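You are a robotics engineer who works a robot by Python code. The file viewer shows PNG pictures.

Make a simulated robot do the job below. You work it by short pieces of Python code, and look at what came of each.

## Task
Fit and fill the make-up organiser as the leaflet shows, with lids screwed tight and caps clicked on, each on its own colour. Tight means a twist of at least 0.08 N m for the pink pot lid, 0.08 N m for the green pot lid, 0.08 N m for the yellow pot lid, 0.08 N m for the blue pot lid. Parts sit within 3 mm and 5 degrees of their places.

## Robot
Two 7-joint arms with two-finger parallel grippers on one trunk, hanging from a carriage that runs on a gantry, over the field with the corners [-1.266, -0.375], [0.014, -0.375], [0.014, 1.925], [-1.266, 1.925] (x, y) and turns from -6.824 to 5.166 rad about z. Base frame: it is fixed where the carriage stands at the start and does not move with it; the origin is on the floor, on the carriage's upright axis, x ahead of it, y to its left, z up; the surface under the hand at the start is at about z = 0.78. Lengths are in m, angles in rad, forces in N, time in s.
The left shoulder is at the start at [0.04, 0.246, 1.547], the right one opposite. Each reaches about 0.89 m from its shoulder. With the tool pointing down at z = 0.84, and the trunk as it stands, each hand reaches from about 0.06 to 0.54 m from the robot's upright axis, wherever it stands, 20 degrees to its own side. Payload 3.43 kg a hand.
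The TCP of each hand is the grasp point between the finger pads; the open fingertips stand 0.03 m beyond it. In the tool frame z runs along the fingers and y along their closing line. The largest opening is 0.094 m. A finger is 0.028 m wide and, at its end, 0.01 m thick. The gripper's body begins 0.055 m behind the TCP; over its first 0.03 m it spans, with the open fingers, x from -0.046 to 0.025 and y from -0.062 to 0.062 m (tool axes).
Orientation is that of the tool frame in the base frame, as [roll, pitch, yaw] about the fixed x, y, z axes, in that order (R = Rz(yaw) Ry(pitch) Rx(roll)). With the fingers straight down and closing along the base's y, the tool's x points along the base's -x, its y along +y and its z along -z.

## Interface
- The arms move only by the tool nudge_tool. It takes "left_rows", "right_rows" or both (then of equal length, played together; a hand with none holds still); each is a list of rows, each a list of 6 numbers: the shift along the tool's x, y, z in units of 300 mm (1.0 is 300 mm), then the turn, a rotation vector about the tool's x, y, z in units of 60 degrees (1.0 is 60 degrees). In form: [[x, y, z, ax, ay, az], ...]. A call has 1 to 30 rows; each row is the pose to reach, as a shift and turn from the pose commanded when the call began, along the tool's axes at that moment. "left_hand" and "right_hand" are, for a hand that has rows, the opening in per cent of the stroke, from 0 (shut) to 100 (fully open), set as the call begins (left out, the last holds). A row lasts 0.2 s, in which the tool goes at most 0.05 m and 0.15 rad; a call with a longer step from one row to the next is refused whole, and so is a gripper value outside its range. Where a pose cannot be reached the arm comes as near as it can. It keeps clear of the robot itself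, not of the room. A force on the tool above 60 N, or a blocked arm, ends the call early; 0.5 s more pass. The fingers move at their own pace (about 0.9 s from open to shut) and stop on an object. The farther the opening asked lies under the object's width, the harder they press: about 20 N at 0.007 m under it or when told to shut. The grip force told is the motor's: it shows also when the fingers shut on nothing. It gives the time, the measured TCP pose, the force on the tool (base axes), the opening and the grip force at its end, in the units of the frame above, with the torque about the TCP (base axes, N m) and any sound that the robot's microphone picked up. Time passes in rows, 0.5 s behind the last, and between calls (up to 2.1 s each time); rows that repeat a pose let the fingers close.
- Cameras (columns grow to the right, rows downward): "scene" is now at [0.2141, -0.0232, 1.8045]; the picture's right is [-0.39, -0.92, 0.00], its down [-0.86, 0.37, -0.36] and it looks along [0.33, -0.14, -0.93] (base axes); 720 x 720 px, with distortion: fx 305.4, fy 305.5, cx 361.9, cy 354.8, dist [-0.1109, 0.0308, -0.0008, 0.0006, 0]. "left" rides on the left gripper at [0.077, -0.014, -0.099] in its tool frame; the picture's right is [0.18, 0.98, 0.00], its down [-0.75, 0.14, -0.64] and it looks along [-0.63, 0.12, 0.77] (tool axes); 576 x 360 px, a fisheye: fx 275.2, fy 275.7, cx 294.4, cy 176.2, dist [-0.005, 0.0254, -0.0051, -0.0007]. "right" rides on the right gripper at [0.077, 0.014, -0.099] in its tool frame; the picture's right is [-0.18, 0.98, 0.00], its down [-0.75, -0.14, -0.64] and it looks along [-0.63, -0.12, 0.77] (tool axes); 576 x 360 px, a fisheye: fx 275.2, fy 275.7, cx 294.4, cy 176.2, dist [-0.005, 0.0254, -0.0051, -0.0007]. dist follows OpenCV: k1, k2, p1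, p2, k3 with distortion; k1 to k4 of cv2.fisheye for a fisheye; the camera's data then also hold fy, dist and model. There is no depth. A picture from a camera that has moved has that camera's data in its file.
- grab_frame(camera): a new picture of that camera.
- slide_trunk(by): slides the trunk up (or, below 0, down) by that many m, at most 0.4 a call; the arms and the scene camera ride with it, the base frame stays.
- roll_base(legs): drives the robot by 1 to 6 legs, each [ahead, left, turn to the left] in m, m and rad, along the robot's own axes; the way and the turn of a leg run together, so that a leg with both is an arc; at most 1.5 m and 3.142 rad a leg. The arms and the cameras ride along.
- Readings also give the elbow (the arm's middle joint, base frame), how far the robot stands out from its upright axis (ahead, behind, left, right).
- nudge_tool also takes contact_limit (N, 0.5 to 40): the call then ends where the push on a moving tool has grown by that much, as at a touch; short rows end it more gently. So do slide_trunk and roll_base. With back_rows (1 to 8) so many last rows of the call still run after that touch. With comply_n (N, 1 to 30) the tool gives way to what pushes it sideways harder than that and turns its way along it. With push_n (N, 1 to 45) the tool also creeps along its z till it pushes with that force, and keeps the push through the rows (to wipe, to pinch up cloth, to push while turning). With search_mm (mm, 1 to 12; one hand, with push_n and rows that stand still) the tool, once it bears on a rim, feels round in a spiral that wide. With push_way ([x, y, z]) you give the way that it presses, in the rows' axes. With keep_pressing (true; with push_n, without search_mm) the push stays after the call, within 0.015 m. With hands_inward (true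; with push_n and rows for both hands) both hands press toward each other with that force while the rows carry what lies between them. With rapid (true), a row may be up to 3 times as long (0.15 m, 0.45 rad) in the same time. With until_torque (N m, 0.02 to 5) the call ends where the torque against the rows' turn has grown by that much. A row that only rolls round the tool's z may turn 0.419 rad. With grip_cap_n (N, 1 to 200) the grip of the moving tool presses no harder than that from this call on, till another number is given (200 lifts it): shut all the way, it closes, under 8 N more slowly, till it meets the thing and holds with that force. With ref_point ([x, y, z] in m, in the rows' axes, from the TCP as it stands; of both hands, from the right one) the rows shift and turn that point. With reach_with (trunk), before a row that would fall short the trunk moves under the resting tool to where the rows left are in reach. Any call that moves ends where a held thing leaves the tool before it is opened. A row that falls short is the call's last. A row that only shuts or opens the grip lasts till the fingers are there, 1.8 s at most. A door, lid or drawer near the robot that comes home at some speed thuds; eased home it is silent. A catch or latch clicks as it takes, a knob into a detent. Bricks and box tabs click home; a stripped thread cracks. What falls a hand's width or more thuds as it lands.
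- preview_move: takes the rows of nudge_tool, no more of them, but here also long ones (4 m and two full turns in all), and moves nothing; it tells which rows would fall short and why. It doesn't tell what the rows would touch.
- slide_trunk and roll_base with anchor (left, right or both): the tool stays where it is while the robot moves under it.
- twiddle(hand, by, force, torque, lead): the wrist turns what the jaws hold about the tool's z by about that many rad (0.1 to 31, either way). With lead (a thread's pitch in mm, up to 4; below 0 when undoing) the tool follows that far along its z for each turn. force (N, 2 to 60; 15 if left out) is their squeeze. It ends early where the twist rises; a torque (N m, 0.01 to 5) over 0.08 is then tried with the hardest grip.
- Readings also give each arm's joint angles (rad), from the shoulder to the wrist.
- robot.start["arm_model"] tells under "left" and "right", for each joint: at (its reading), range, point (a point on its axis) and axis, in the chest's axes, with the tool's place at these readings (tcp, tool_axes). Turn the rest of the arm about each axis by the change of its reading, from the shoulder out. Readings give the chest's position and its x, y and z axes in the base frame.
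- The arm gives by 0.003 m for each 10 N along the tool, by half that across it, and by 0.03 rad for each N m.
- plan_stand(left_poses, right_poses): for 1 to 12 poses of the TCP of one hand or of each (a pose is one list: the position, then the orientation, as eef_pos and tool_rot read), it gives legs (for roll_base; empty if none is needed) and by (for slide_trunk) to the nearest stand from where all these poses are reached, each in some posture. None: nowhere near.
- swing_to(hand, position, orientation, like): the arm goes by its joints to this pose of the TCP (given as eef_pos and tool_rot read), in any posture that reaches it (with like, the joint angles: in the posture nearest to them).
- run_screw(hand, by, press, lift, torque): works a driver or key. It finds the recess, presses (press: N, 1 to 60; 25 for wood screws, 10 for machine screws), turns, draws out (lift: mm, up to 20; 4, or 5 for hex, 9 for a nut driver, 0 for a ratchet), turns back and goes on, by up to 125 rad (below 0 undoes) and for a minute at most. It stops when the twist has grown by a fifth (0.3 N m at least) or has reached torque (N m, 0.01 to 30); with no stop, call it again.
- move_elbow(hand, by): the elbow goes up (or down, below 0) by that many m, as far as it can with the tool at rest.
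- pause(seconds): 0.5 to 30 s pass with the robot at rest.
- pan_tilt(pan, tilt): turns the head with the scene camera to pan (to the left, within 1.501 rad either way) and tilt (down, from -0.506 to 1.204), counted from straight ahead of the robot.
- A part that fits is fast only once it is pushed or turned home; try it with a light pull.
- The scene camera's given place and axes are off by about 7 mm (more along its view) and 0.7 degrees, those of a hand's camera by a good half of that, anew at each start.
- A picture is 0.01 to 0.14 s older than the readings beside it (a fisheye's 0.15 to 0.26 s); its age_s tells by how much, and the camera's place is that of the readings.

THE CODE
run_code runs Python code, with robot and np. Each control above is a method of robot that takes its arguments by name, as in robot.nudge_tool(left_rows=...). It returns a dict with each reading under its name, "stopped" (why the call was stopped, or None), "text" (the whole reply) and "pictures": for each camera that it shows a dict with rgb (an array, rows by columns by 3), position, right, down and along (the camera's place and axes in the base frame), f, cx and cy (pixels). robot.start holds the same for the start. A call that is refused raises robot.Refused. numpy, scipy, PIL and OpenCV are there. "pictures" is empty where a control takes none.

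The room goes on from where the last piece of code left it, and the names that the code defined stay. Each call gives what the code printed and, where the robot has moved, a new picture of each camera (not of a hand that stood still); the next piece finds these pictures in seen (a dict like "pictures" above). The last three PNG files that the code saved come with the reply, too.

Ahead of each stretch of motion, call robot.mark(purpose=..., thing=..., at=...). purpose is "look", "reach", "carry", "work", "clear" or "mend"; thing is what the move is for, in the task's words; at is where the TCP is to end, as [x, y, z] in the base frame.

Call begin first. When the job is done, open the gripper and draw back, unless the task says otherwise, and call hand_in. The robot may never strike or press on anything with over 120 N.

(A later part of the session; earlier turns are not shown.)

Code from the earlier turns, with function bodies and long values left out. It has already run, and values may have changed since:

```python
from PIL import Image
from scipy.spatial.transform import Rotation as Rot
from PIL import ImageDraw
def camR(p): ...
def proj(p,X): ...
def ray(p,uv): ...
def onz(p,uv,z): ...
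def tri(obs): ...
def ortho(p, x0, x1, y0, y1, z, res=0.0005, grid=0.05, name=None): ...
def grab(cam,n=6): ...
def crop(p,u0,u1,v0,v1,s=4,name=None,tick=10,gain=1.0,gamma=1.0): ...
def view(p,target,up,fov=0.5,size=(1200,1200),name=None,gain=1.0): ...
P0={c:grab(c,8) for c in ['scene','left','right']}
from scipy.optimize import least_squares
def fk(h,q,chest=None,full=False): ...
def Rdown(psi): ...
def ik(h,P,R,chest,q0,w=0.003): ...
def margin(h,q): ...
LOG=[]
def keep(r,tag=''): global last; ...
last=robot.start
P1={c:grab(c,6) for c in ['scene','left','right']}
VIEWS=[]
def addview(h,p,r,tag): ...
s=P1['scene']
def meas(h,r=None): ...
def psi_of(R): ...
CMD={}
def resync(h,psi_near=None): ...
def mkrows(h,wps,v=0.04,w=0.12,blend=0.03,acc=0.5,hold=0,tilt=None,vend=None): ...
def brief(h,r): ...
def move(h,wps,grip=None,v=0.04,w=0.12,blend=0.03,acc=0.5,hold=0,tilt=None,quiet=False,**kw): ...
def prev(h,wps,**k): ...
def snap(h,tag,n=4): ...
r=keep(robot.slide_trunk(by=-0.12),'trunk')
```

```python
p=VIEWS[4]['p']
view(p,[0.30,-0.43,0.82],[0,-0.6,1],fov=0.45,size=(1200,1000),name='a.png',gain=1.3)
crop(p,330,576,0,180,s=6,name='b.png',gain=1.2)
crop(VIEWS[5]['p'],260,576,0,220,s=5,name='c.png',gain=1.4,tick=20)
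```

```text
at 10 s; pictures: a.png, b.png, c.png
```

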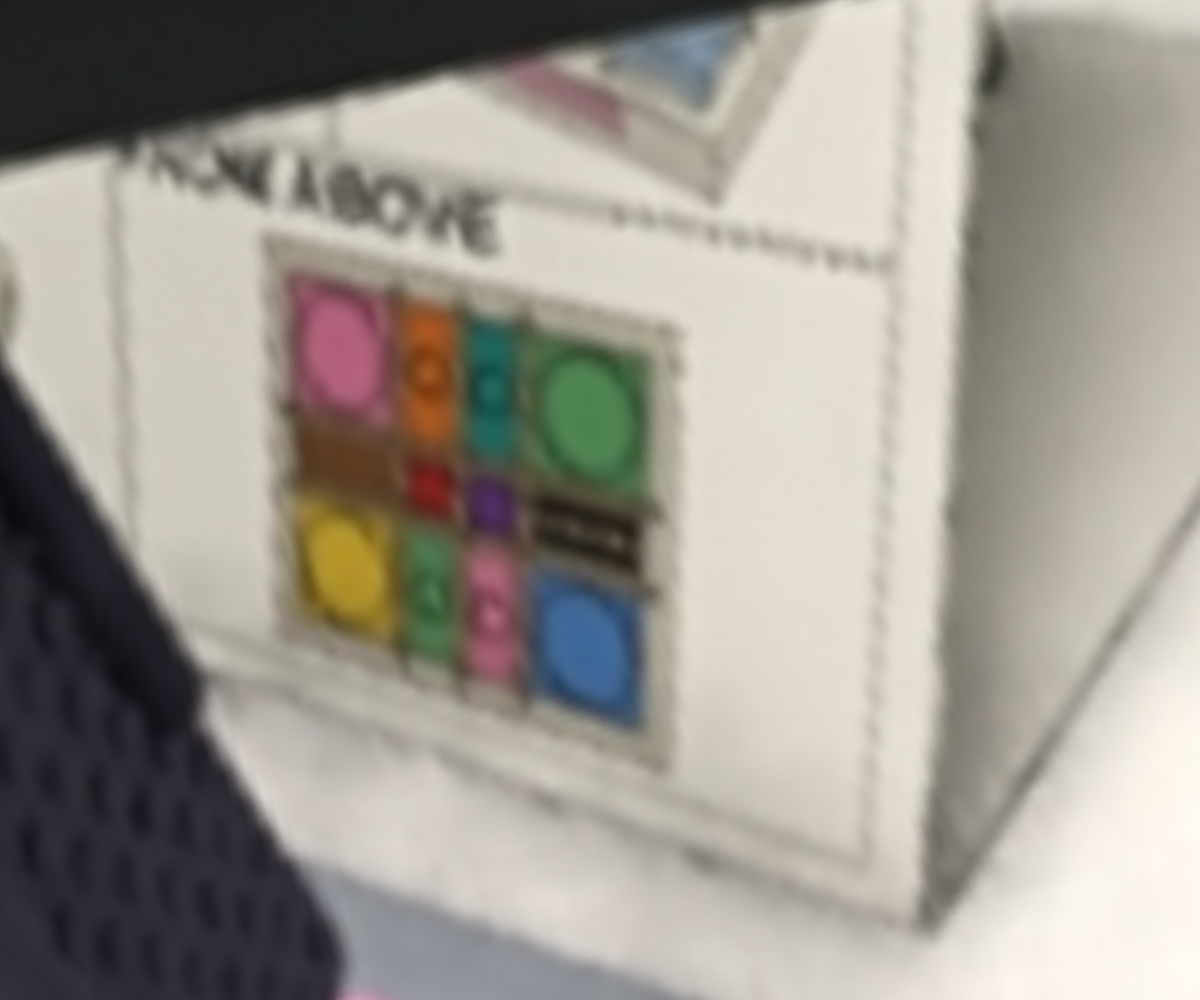

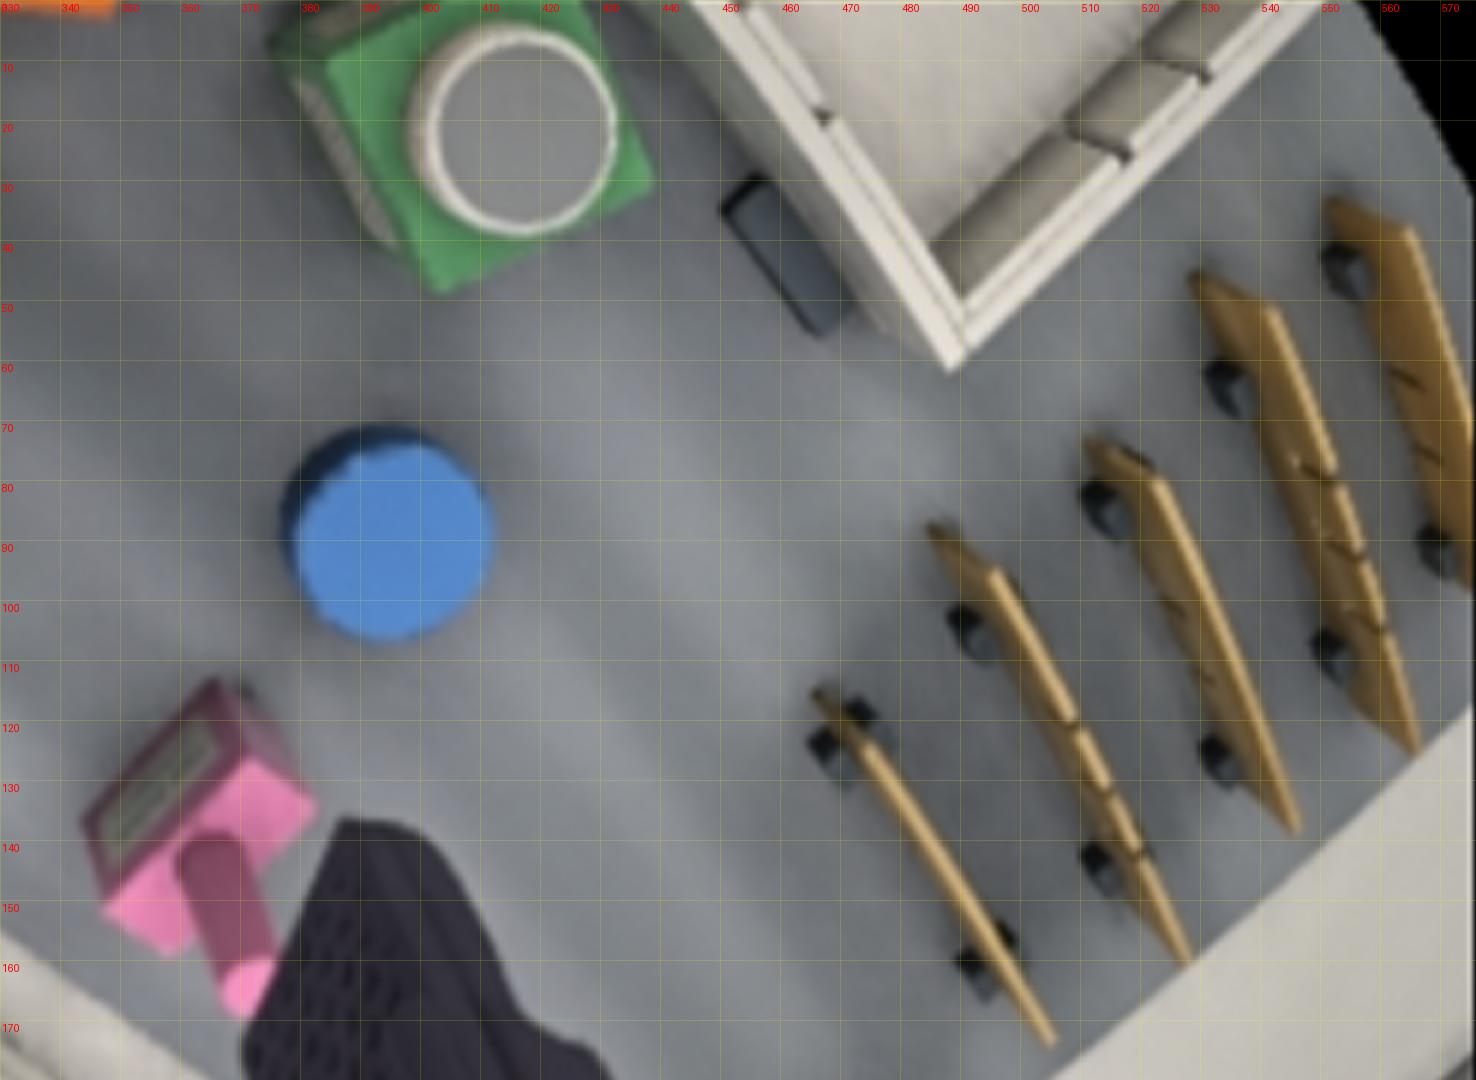

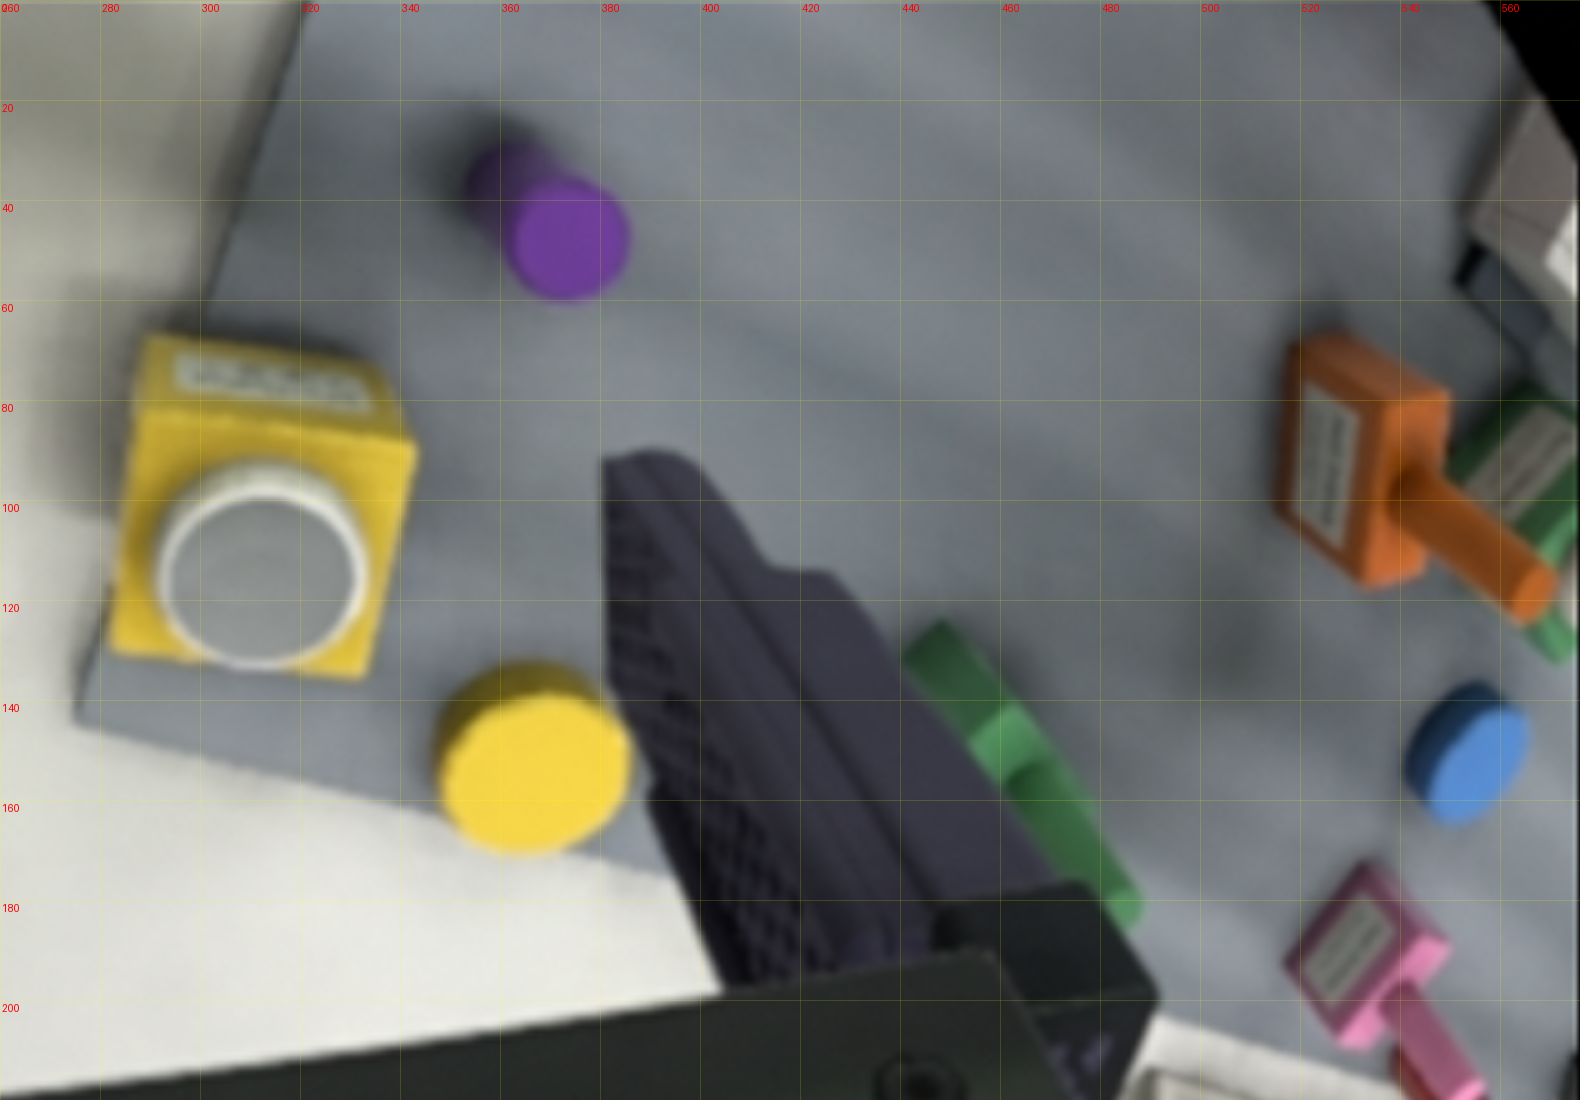

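```python
robot.mark(purpose='look',thing='organiser tray slots, on the way to the long divider',at=[0.165,-0.005,0.93])
r=move('left',[(0.165,-0.005,0.93,-50)])
i=snap('left','A'); print(i)
crop(VIEWS[i]['p'],120,480,0,260,s=4.4,name='a.png',gain=1.0,tick=20)
```

```text
t 12.9 left pos [ 0.1662 -0.0022  0.9299] psi -50.05 err mm [ 1.2  2.8 -0.1] rot mrad [ 1.  3. -1.] 
  F [0.1, -0.1, -0.7] M [-0.01, -0.02, 0.0] w 0.094 gf 0.1 q [-0.161, 0.593, -1.211, 2.229, 0.792, -1.635, 0.703] elb [0.3696, 0.2761, 1.1313] chest 1.4293 
  ["left joints allow a turn about the tool's z of: [4.712, -2.443]", 'stops so far: 1']
6
at 13 s; pictures: scene, left, a.png
```

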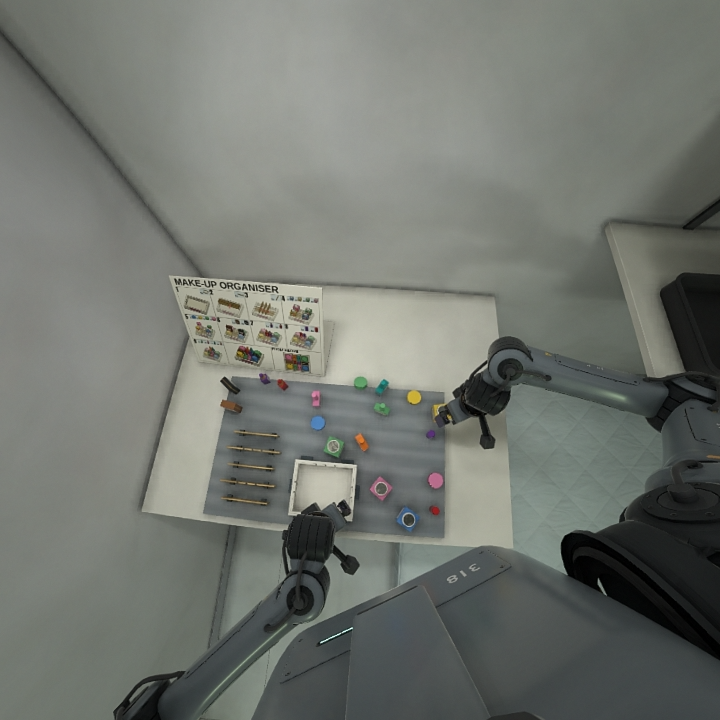

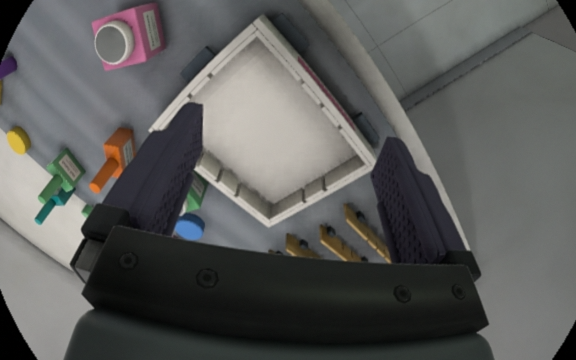

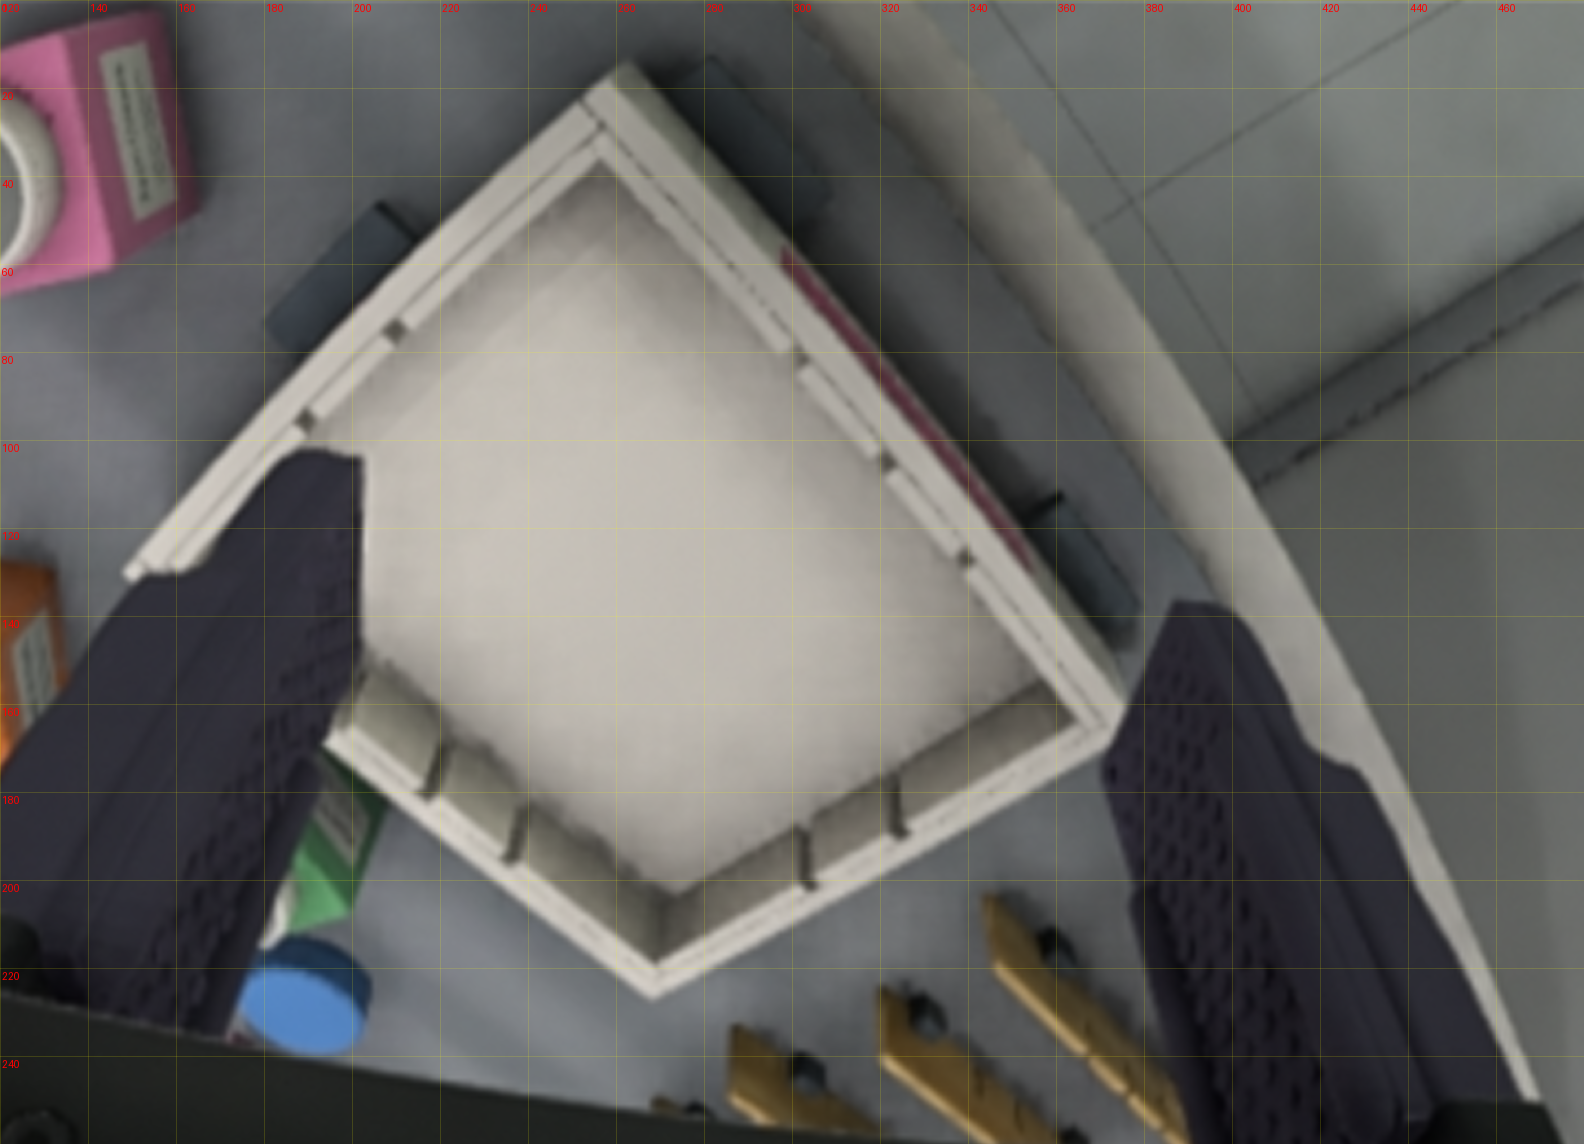

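```python
robot.mark(purpose='reach',thing='first long divider',at=[0.37,-0.055,0.90])
prev('left',[(0.37,-0.055,0.90,0)])
r=move('left',[(0.37,-0.055,0.90,0)],grip=0.05)
i=snap('left','B'); print(i)
crop(VIEWS[i]['p'],60,520,0,260,s=3.5,name='a.png',gain=1.2,tick=20)
```

```text
10 every row is in reach
t 15.3 left pos [ 0.3715 -0.0544  0.8989] psi -0.21 err mm [ 1.5  0.6 -1.1] rot mrad [ 5. -2. -4.] 
  F [1.2, 0.0, -0.5] M [0.02, 0.0, -0.02] w 0.0498 gf 0.0 q [-0.281, 0.216, -0.33, 1.951, 1.157, -1.684, 0.312] elb [0.2679, 0.2541, 1.0989] chest 1.4294 
  ["left joints allow a turn about the tool's z of: [4.538, -2.793]", 'stops so far: 1']
7
at 15 s; pictures: scene, left, a.png
```

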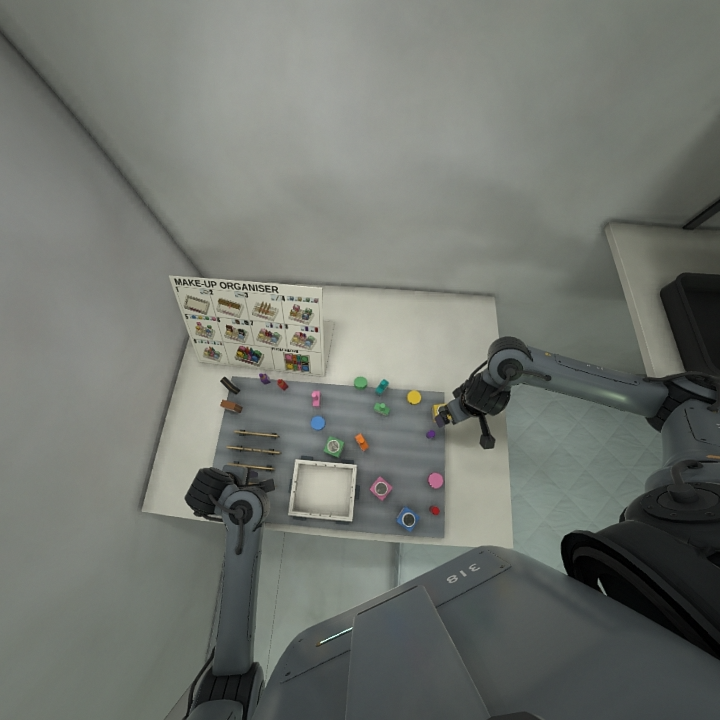

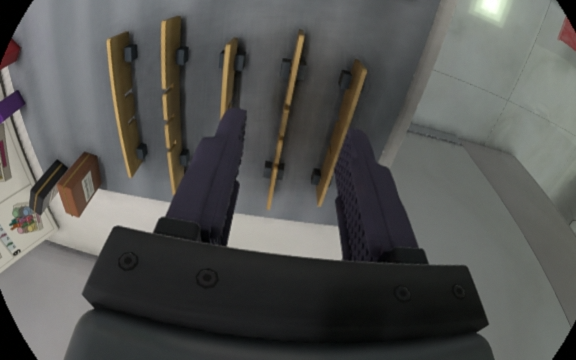

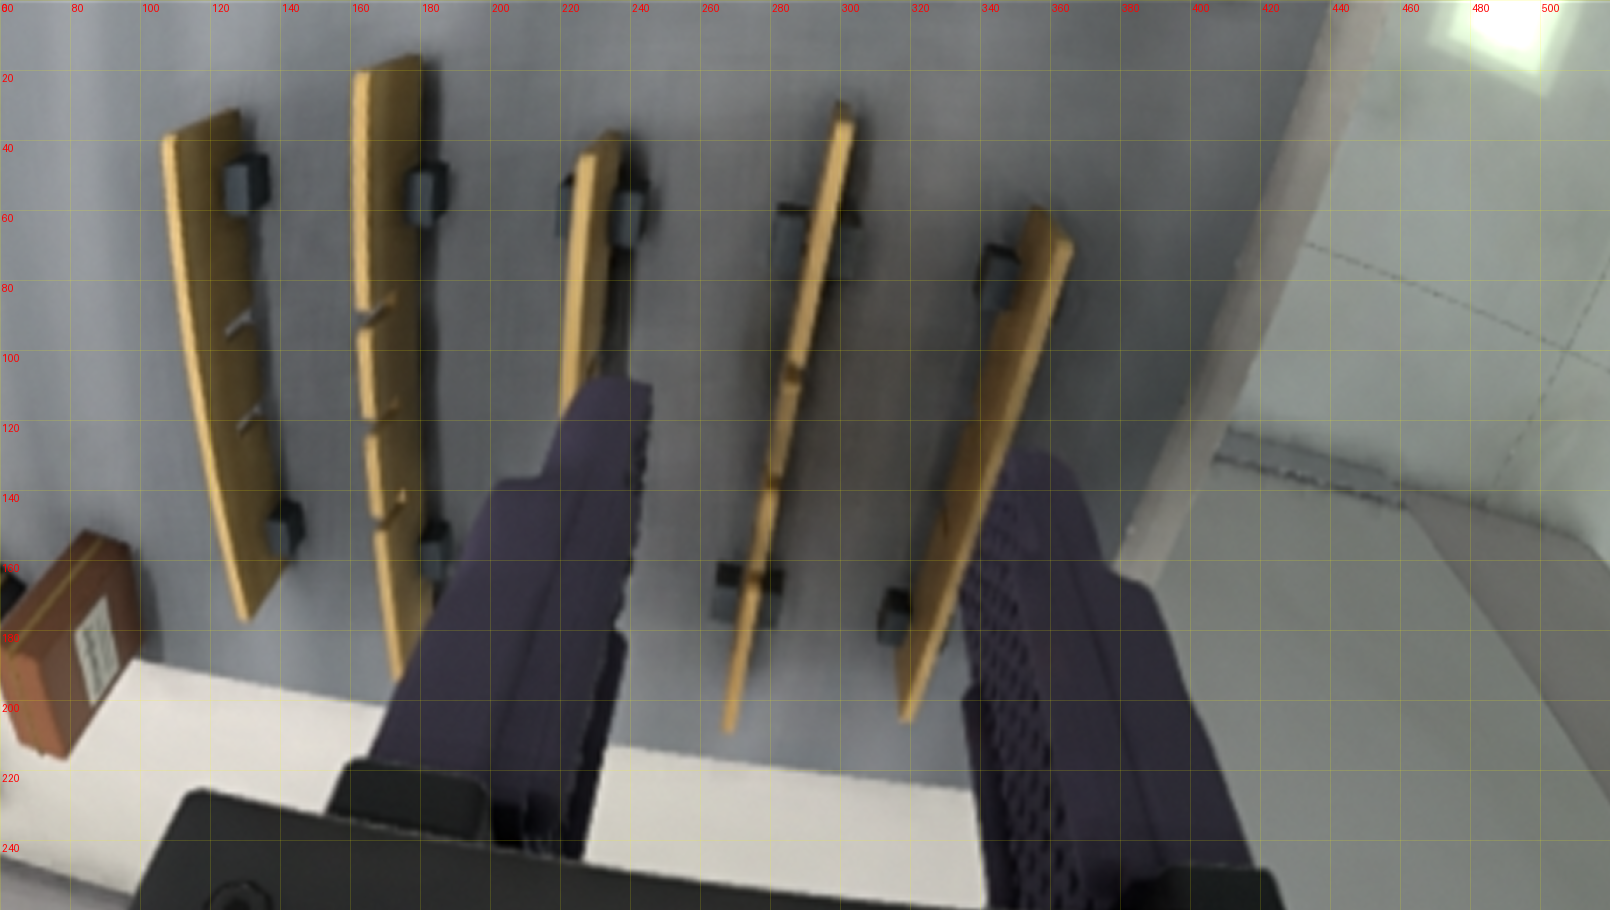

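```python
for i,v in enumerate(VIEWS):
    R=Rot.from_euler('xyz',v['rot']).as_matrix()
    s=''
    if 'q' in v:
        c,ax=v['chest']; P,Rt=fk(v['h'],v['q']); Pf=ax.T@P+c; s='fk-eef %s %s'%(np.round((Pf-v['pos'])*1e3,1),np.round(Rot.from_matrix(ax.T@Rt@R.T).as_rotvec()*1e3,1))
    print(i,v['h'],np.round(R.T@(v['p']['position']-v['pos'])*1e3,1),np.round(Rot.from_matrix(R.T@camR(v['p'])).as_rotvec(),4),s)
NOM={}
for h,sg in (('left',-1),('right',1)):
    Rs=Rot.from_matrix([Rot.from_euler('xyz',v['rot']).as_matrix().T@camR(v['p']) for v in VIEWS if v['h']==h]).mean().as_matrix()
    NOM[h]=(np.array([0.077,0.014*sg,-0.099]),Rs)
OBS={0:{'D5f':(204.3,78.3),'D4f':(232.3,90),'D3f':(262.3,86.3),'D3n':(275.7,1.7),'D2f':(290.3,98),'D1f':(320.3,96.7),'D1n':(340.7,14)},
4:{'BL':(488.3,62.0),'D5n':(474.3,124.2),'D5f':(505.5,174.0),'D4n':(495.7,95.0),'D4f':(528.3,160.8),'D3n':(522.7,80.2),'D3f':(546.2,138.8),'D2n':(541.5,51.0),'D2f':(566.3,125.8),'D1n':(564.5,38.3),'blid':(395.8,90.0),'sLb':(517,25.8),'sLf':(530.7,12.8)},
6:{'BL':(268.2,227.0),'D1n':(346.4,218.6),'D2n':(320.5,239.8),'D3n':(286.1,248.9),'blid':(188.9,230),'sLb':(303.6,201.1),'sLf':(324.5,189.3)},
7:{'D5n':(108.0,38.9),'D5f':(130.6,177.4),'D4n':(163.1,20.3),'D3n':(227.7,44.0),'D2n':(301.1,34.9),'D2f':(268.3,209.4),'D1n':(364.6,68.9),'D1f':(318.9,206.3)}}
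for n in sorted({k for o in OBS.values() for k in o}):
    X,res=tri([(VIEWS[i]['p'],o[n]) for i,o in OBS.items() if n in o]); print(n,np.round(X,4),res)
```

```text
0 left [  79.9  -14.9 -101.4] [-0.5804 -0.4823  1.3247] 
1 right [ 79.7  14.2 -98.7] [-0.5054 -0.6107  1.6763] 
2 left [ 79.2 -13.9 -99.4] [-0.5808 -0.4818  1.3275] 
3 right [ 78.7  16.4 -98.1] [-0.5062 -0.6109  1.6781] 
4 left [  77.1  -15.2 -100.7] [-0.5825 -0.4837  1.3254] fk-eef [0.7 0.1 2.1] [-1.3 -1.  -2. ]
5 right [ 79.7  14.  -98.8] [-0.5069 -0.6092  1.6763] fk-eef [-0.5  0.4  1.6] [ 0.2 -0.2  2.6]
6 left [  76.8  -14.7 -100.8] [-0.5792 -0.4825  1.3264] fk-eef [ 0.6 -1.4  1.4] [-1.8 -0.3 -0.6]
7 left [  77.4  -15.  -101.1] [-0.5792 -0.4843  1.3241] fk-eef [-0.3 -1.3  2.1] [-1.6  0.8 -1.8]
BL [ 0.2784 -0.1347  0.8259] [array([-0.6, -0.6]), array([0.4, 0.7])]
D1f [ 0.464  -0.0154  0.8313] [array([-0.4, -0. ]), array([0.6, 0. ])]
D1n [ 0.325  -0.0291  0.8445] [array([-6.6, -9.5]), array([0.4, 3. ]), array([24.2,  2.9]), array([-10.5, -17.9])]
D2f [ 0.4762 -0.06    0.8305] [array([-1.1,  0.6]), array([ 0.7, -0.9]), array([-0.3, -0.7])]
D2n [ 0.3109 -0.0714  0.851 ] [array([3.6, 4.2]), array([10.7, -3.1]), array([-16.6, -21.7])]
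D3f [ 0.4645 -0.1045  0.8295] [array([-1.2,  0.4]), array([ 0.5, -1.1])]
D3n [ 0.3256 -0.1116  0.8412] [array([-5.7, -8.9]), array([0.1, 1.3]), array([23.2,  0.3]), array([-16.4, -16. ])]
D4f [ 0.4771 -0.149   0.8296] [array([-1.1,  0.4]), array([ 0.4, -1. ])]
D4n [ 0.325  -0.1487  0.8262] [array([0. , 0.1]), array([ 0.1, -0.1])]
D5f [ 0.4643 -0.1935  0.8286] [array([-0.8,  0.9]), array([ 0.4, -1.4]), array([-1. , -0.4])]
D5n [ 0.3385 -0.1945  0.8248] [array([-0. , -0.1]), array([-0.1,  0.1])]
blid [ 0.2308 -0.242   0.8086] [array([-0.2, -0.2]), array([0.1, 0.2])]
sLb [ 0.2706 -0.0762  0.8258] [array([-0.5, -0.5]), array([0.4, 0.6])]
sLf [ 0.2713 -0.0494  0.8257] [array([-0.6, -0.6]), array([0.5, 0.8])]
at 15 s; pictures: none, as the robot has not moved
```

```python
o=OBS[6]; o['D4n']=o['D3n']; o['D3n']=o['D2n']; o['D2n']=o.pop('D1n')
from scipy.ndimage import map_coordinates, gaussian_filter
OFF={'left':np.array([0.078,-0.0147,-0.1005]),'right':np.array([0.079,0.0145,-0.0987])}
def toolpose0(v):
    h=v['h']; R1=Rot.from_euler('xyz',v['rot']).as_matrix(); R2=camR(v['p'])@NOM[h][1].T
    R=Rot.from_matrix([R1,R2]).mean().as_matrix()
    return (v['pos']+v['p']['position']-R@OFF[h])/2,R
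HE={'left':np.zeros(6),'right':np.zeros(6)}   # shift (tool axes, m), turn (tool axes, rad)
def cam(i,he=None,d=None):
    v=VIEWS[i]; h=v['h']; he=HE[h] if he is None else he
    if 'T0' not in v: v['T0']=toolpose0(v)
    d=v.get('d',np.zeros(6)) if d is None else d
    P,R=v['T0']; P=P+d[:3]; R=Rot.from_rotvec(d[3:]).as_matrix()@R
    Rc=R@Rot.from_rotvec(he[3:]).as_matrix()@NOM[h][1]
    p=dict(v['p']); p.update(position=P+R@(OFF[h]+he[:3]),right=Rc[:,0],down=Rc[:,1],along=Rc[:,2],P=P,R=R); return p
def overlay(p,segs,box,s=4,name=None,gain=1.1,pts=None,tick=20,gamma=1.0):
    u0,u1,v0,v1=box; im=crop(p,u0,u1,v0,v1,s=s,tick=tick,gain=gain,gamma=gamma); d=ImageDraw.Draw(im,'RGBA')
    for sg in segs:
        a,b=np.array(sg[0]),np.array(sg[1]); uv=(proj(p,a+np.linspace(0,1,12)[:,None]*(b-a))-[u0,v0])*s
        if np.abs(uv).max()<1e4: d.line([tuple(x) for x in uv],fill=(0,255,255,170),width=1)
    if pts is not None:
        for q in pts:
            x,y=(np.array(q[:2])-[u0,v0])*s; d.ellipse([x-1.5,y-1.5,x+1.5,y+1.5],fill=(255,0,0,255))
    if name: im.save(name)
    return im
def ba_pts(h,OBS):
    ids=[i for i in OBS if VIEWS[i]['h']==h]; names=sorted({k for i in ids for k in OBS[i]})
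    X0=np.array([tri([(cam(i),OBS[i][n]) for i in ids if n in OBS[i]])[0] for n in names])
    def f(x):
        he=x[:6]; D=x[6:6+6*len(ids)].reshape(-1,6); X=x[6+6*len(ids):].reshape(-1,3); r=[he/([.003]*3+[.006]*3),(D/([.0008]*3+[.0012]*3)).ravel()]
        for i,d in zip(ids,D):
            k=[names.index(n) for n in OBS[i]]
            r.append(((proj(cam(i,he,d),X[k])-np.array(list(OBS[i].values())))/0.35).ravel())
        return np.concatenate(r)
    s=least_squares(f,np.r_[HE[h],np.zeros(6*len(ids)),X0.ravel()],x_scale=1e-3)
    sd=np.sqrt(np.diag(np.linalg.inv(s.jac.T@s.jac)))
    HE[h]=s.x[:6]; print('he',np.round(s.x[:6]*1e3,1),'+-',np.round(sd[:6]*1e3,1),'rms',np.sqrt(np.mean(s.fun**2)))
    for i,d in zip(ids,s.x[6:6+6*len(ids)].reshape(-1,6)): VIEWS[i]['d']=d; print(i,np.round(d*1e3,1))
    PT=dict(zip(names,s.x[6+6*len(ids):].reshape(-1,3)))
    for n in names: print(n,np.round(PT[n],4))
    return PT
PT=ba_pts('left',OBS)
ortho(cam(6),0.08,0.30,-0.16,0.04,PT['BL'][2],res=0.00016,grid=0.01,name='a.png')
```

```text
he [-0.3  1.5 -0.   4.7 -0.1  1.3] +- [1.4 1.3 3.  2.3 3.  3.6] rms 0.6002338731104805
0 [ 0.1  0.3  1.3  0.2 -0.3 -0.6]
4 [ 0.1  0.6 -0.6 -0.1  0.2  1.6]
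6 [ 0.1 -0.9  0.3  0.  -0.  -0.6]
7 [-0.3 -0.1 -1.  -0.2  0.2 -0.5]
BL [ 0.2772 -0.1343  0.8268]
D1f [ 0.4683 -0.0139  0.8253]
D1n [ 0.3385 -0.0134  0.8248]
D2f [ 0.4794 -0.0589  0.8262]
D2n [ 0.3255 -0.0581  0.8238]
D3f [ 0.4675 -0.1037  0.8252]
D3n [ 0.3382 -0.1033  0.8242]
D4f [ 0.48   -0.1487  0.8256]
D4n [ 0.3245 -0.1479  0.8252]
D5f [ 0.4663 -0.1937  0.8254]
D5n [ 0.3379 -0.1936  0.8238]
blid [ 0.2295 -0.2408  0.8104]
sLb [ 0.2697 -0.0762  0.8264]
sLf [ 0.2703 -0.0496  0.8261]
at 15 s; pictures: a.png
```

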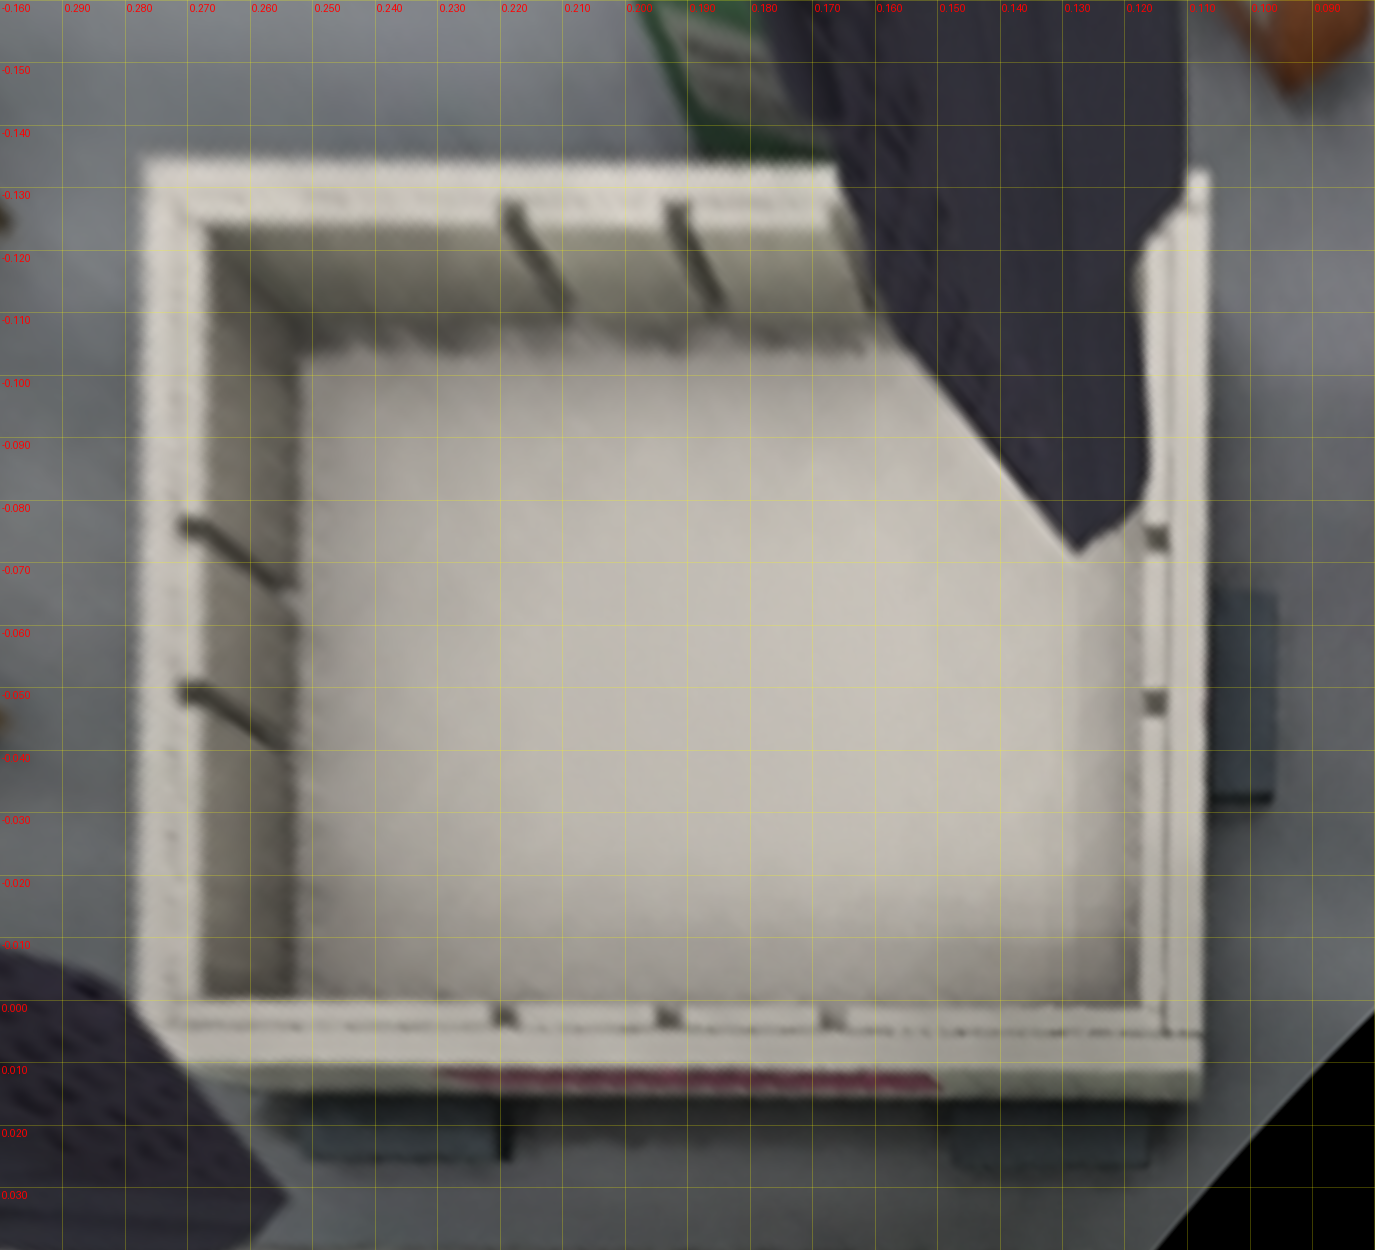

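```python
def side(ims,name):
    W=sum(i.size[0] for i in ims);H=max(i.size[1] for i in ims);o=Image.new('RGB',(W,H));x=0
    for i in ims: o.paste(i,(x,0)); x+=i.size[0]
    o.save(name)
p=VIEWS[0]['p']
side([crop(p,160,220,95,195,s=12,gamma=0.6),crop(p,360,420,125,225,s=12,gamma=0.6)],'a.png')
p=VIEWS[1]['p']
side([crop(p,175,235,115,215,s=12,gamma=0.6),crop(p,368,428,85,185,s=12,gamma=0.6)],'b.png')
p=VIEWS[3]['p']
side([crop(p,175,235,115,215,s=12,gamma=0.6),crop(p,368,428,85,185,s=12,gamma=0.6)],'c.png')
```

```text
at 15 s; pictures: a.png, b.png, c.png
```

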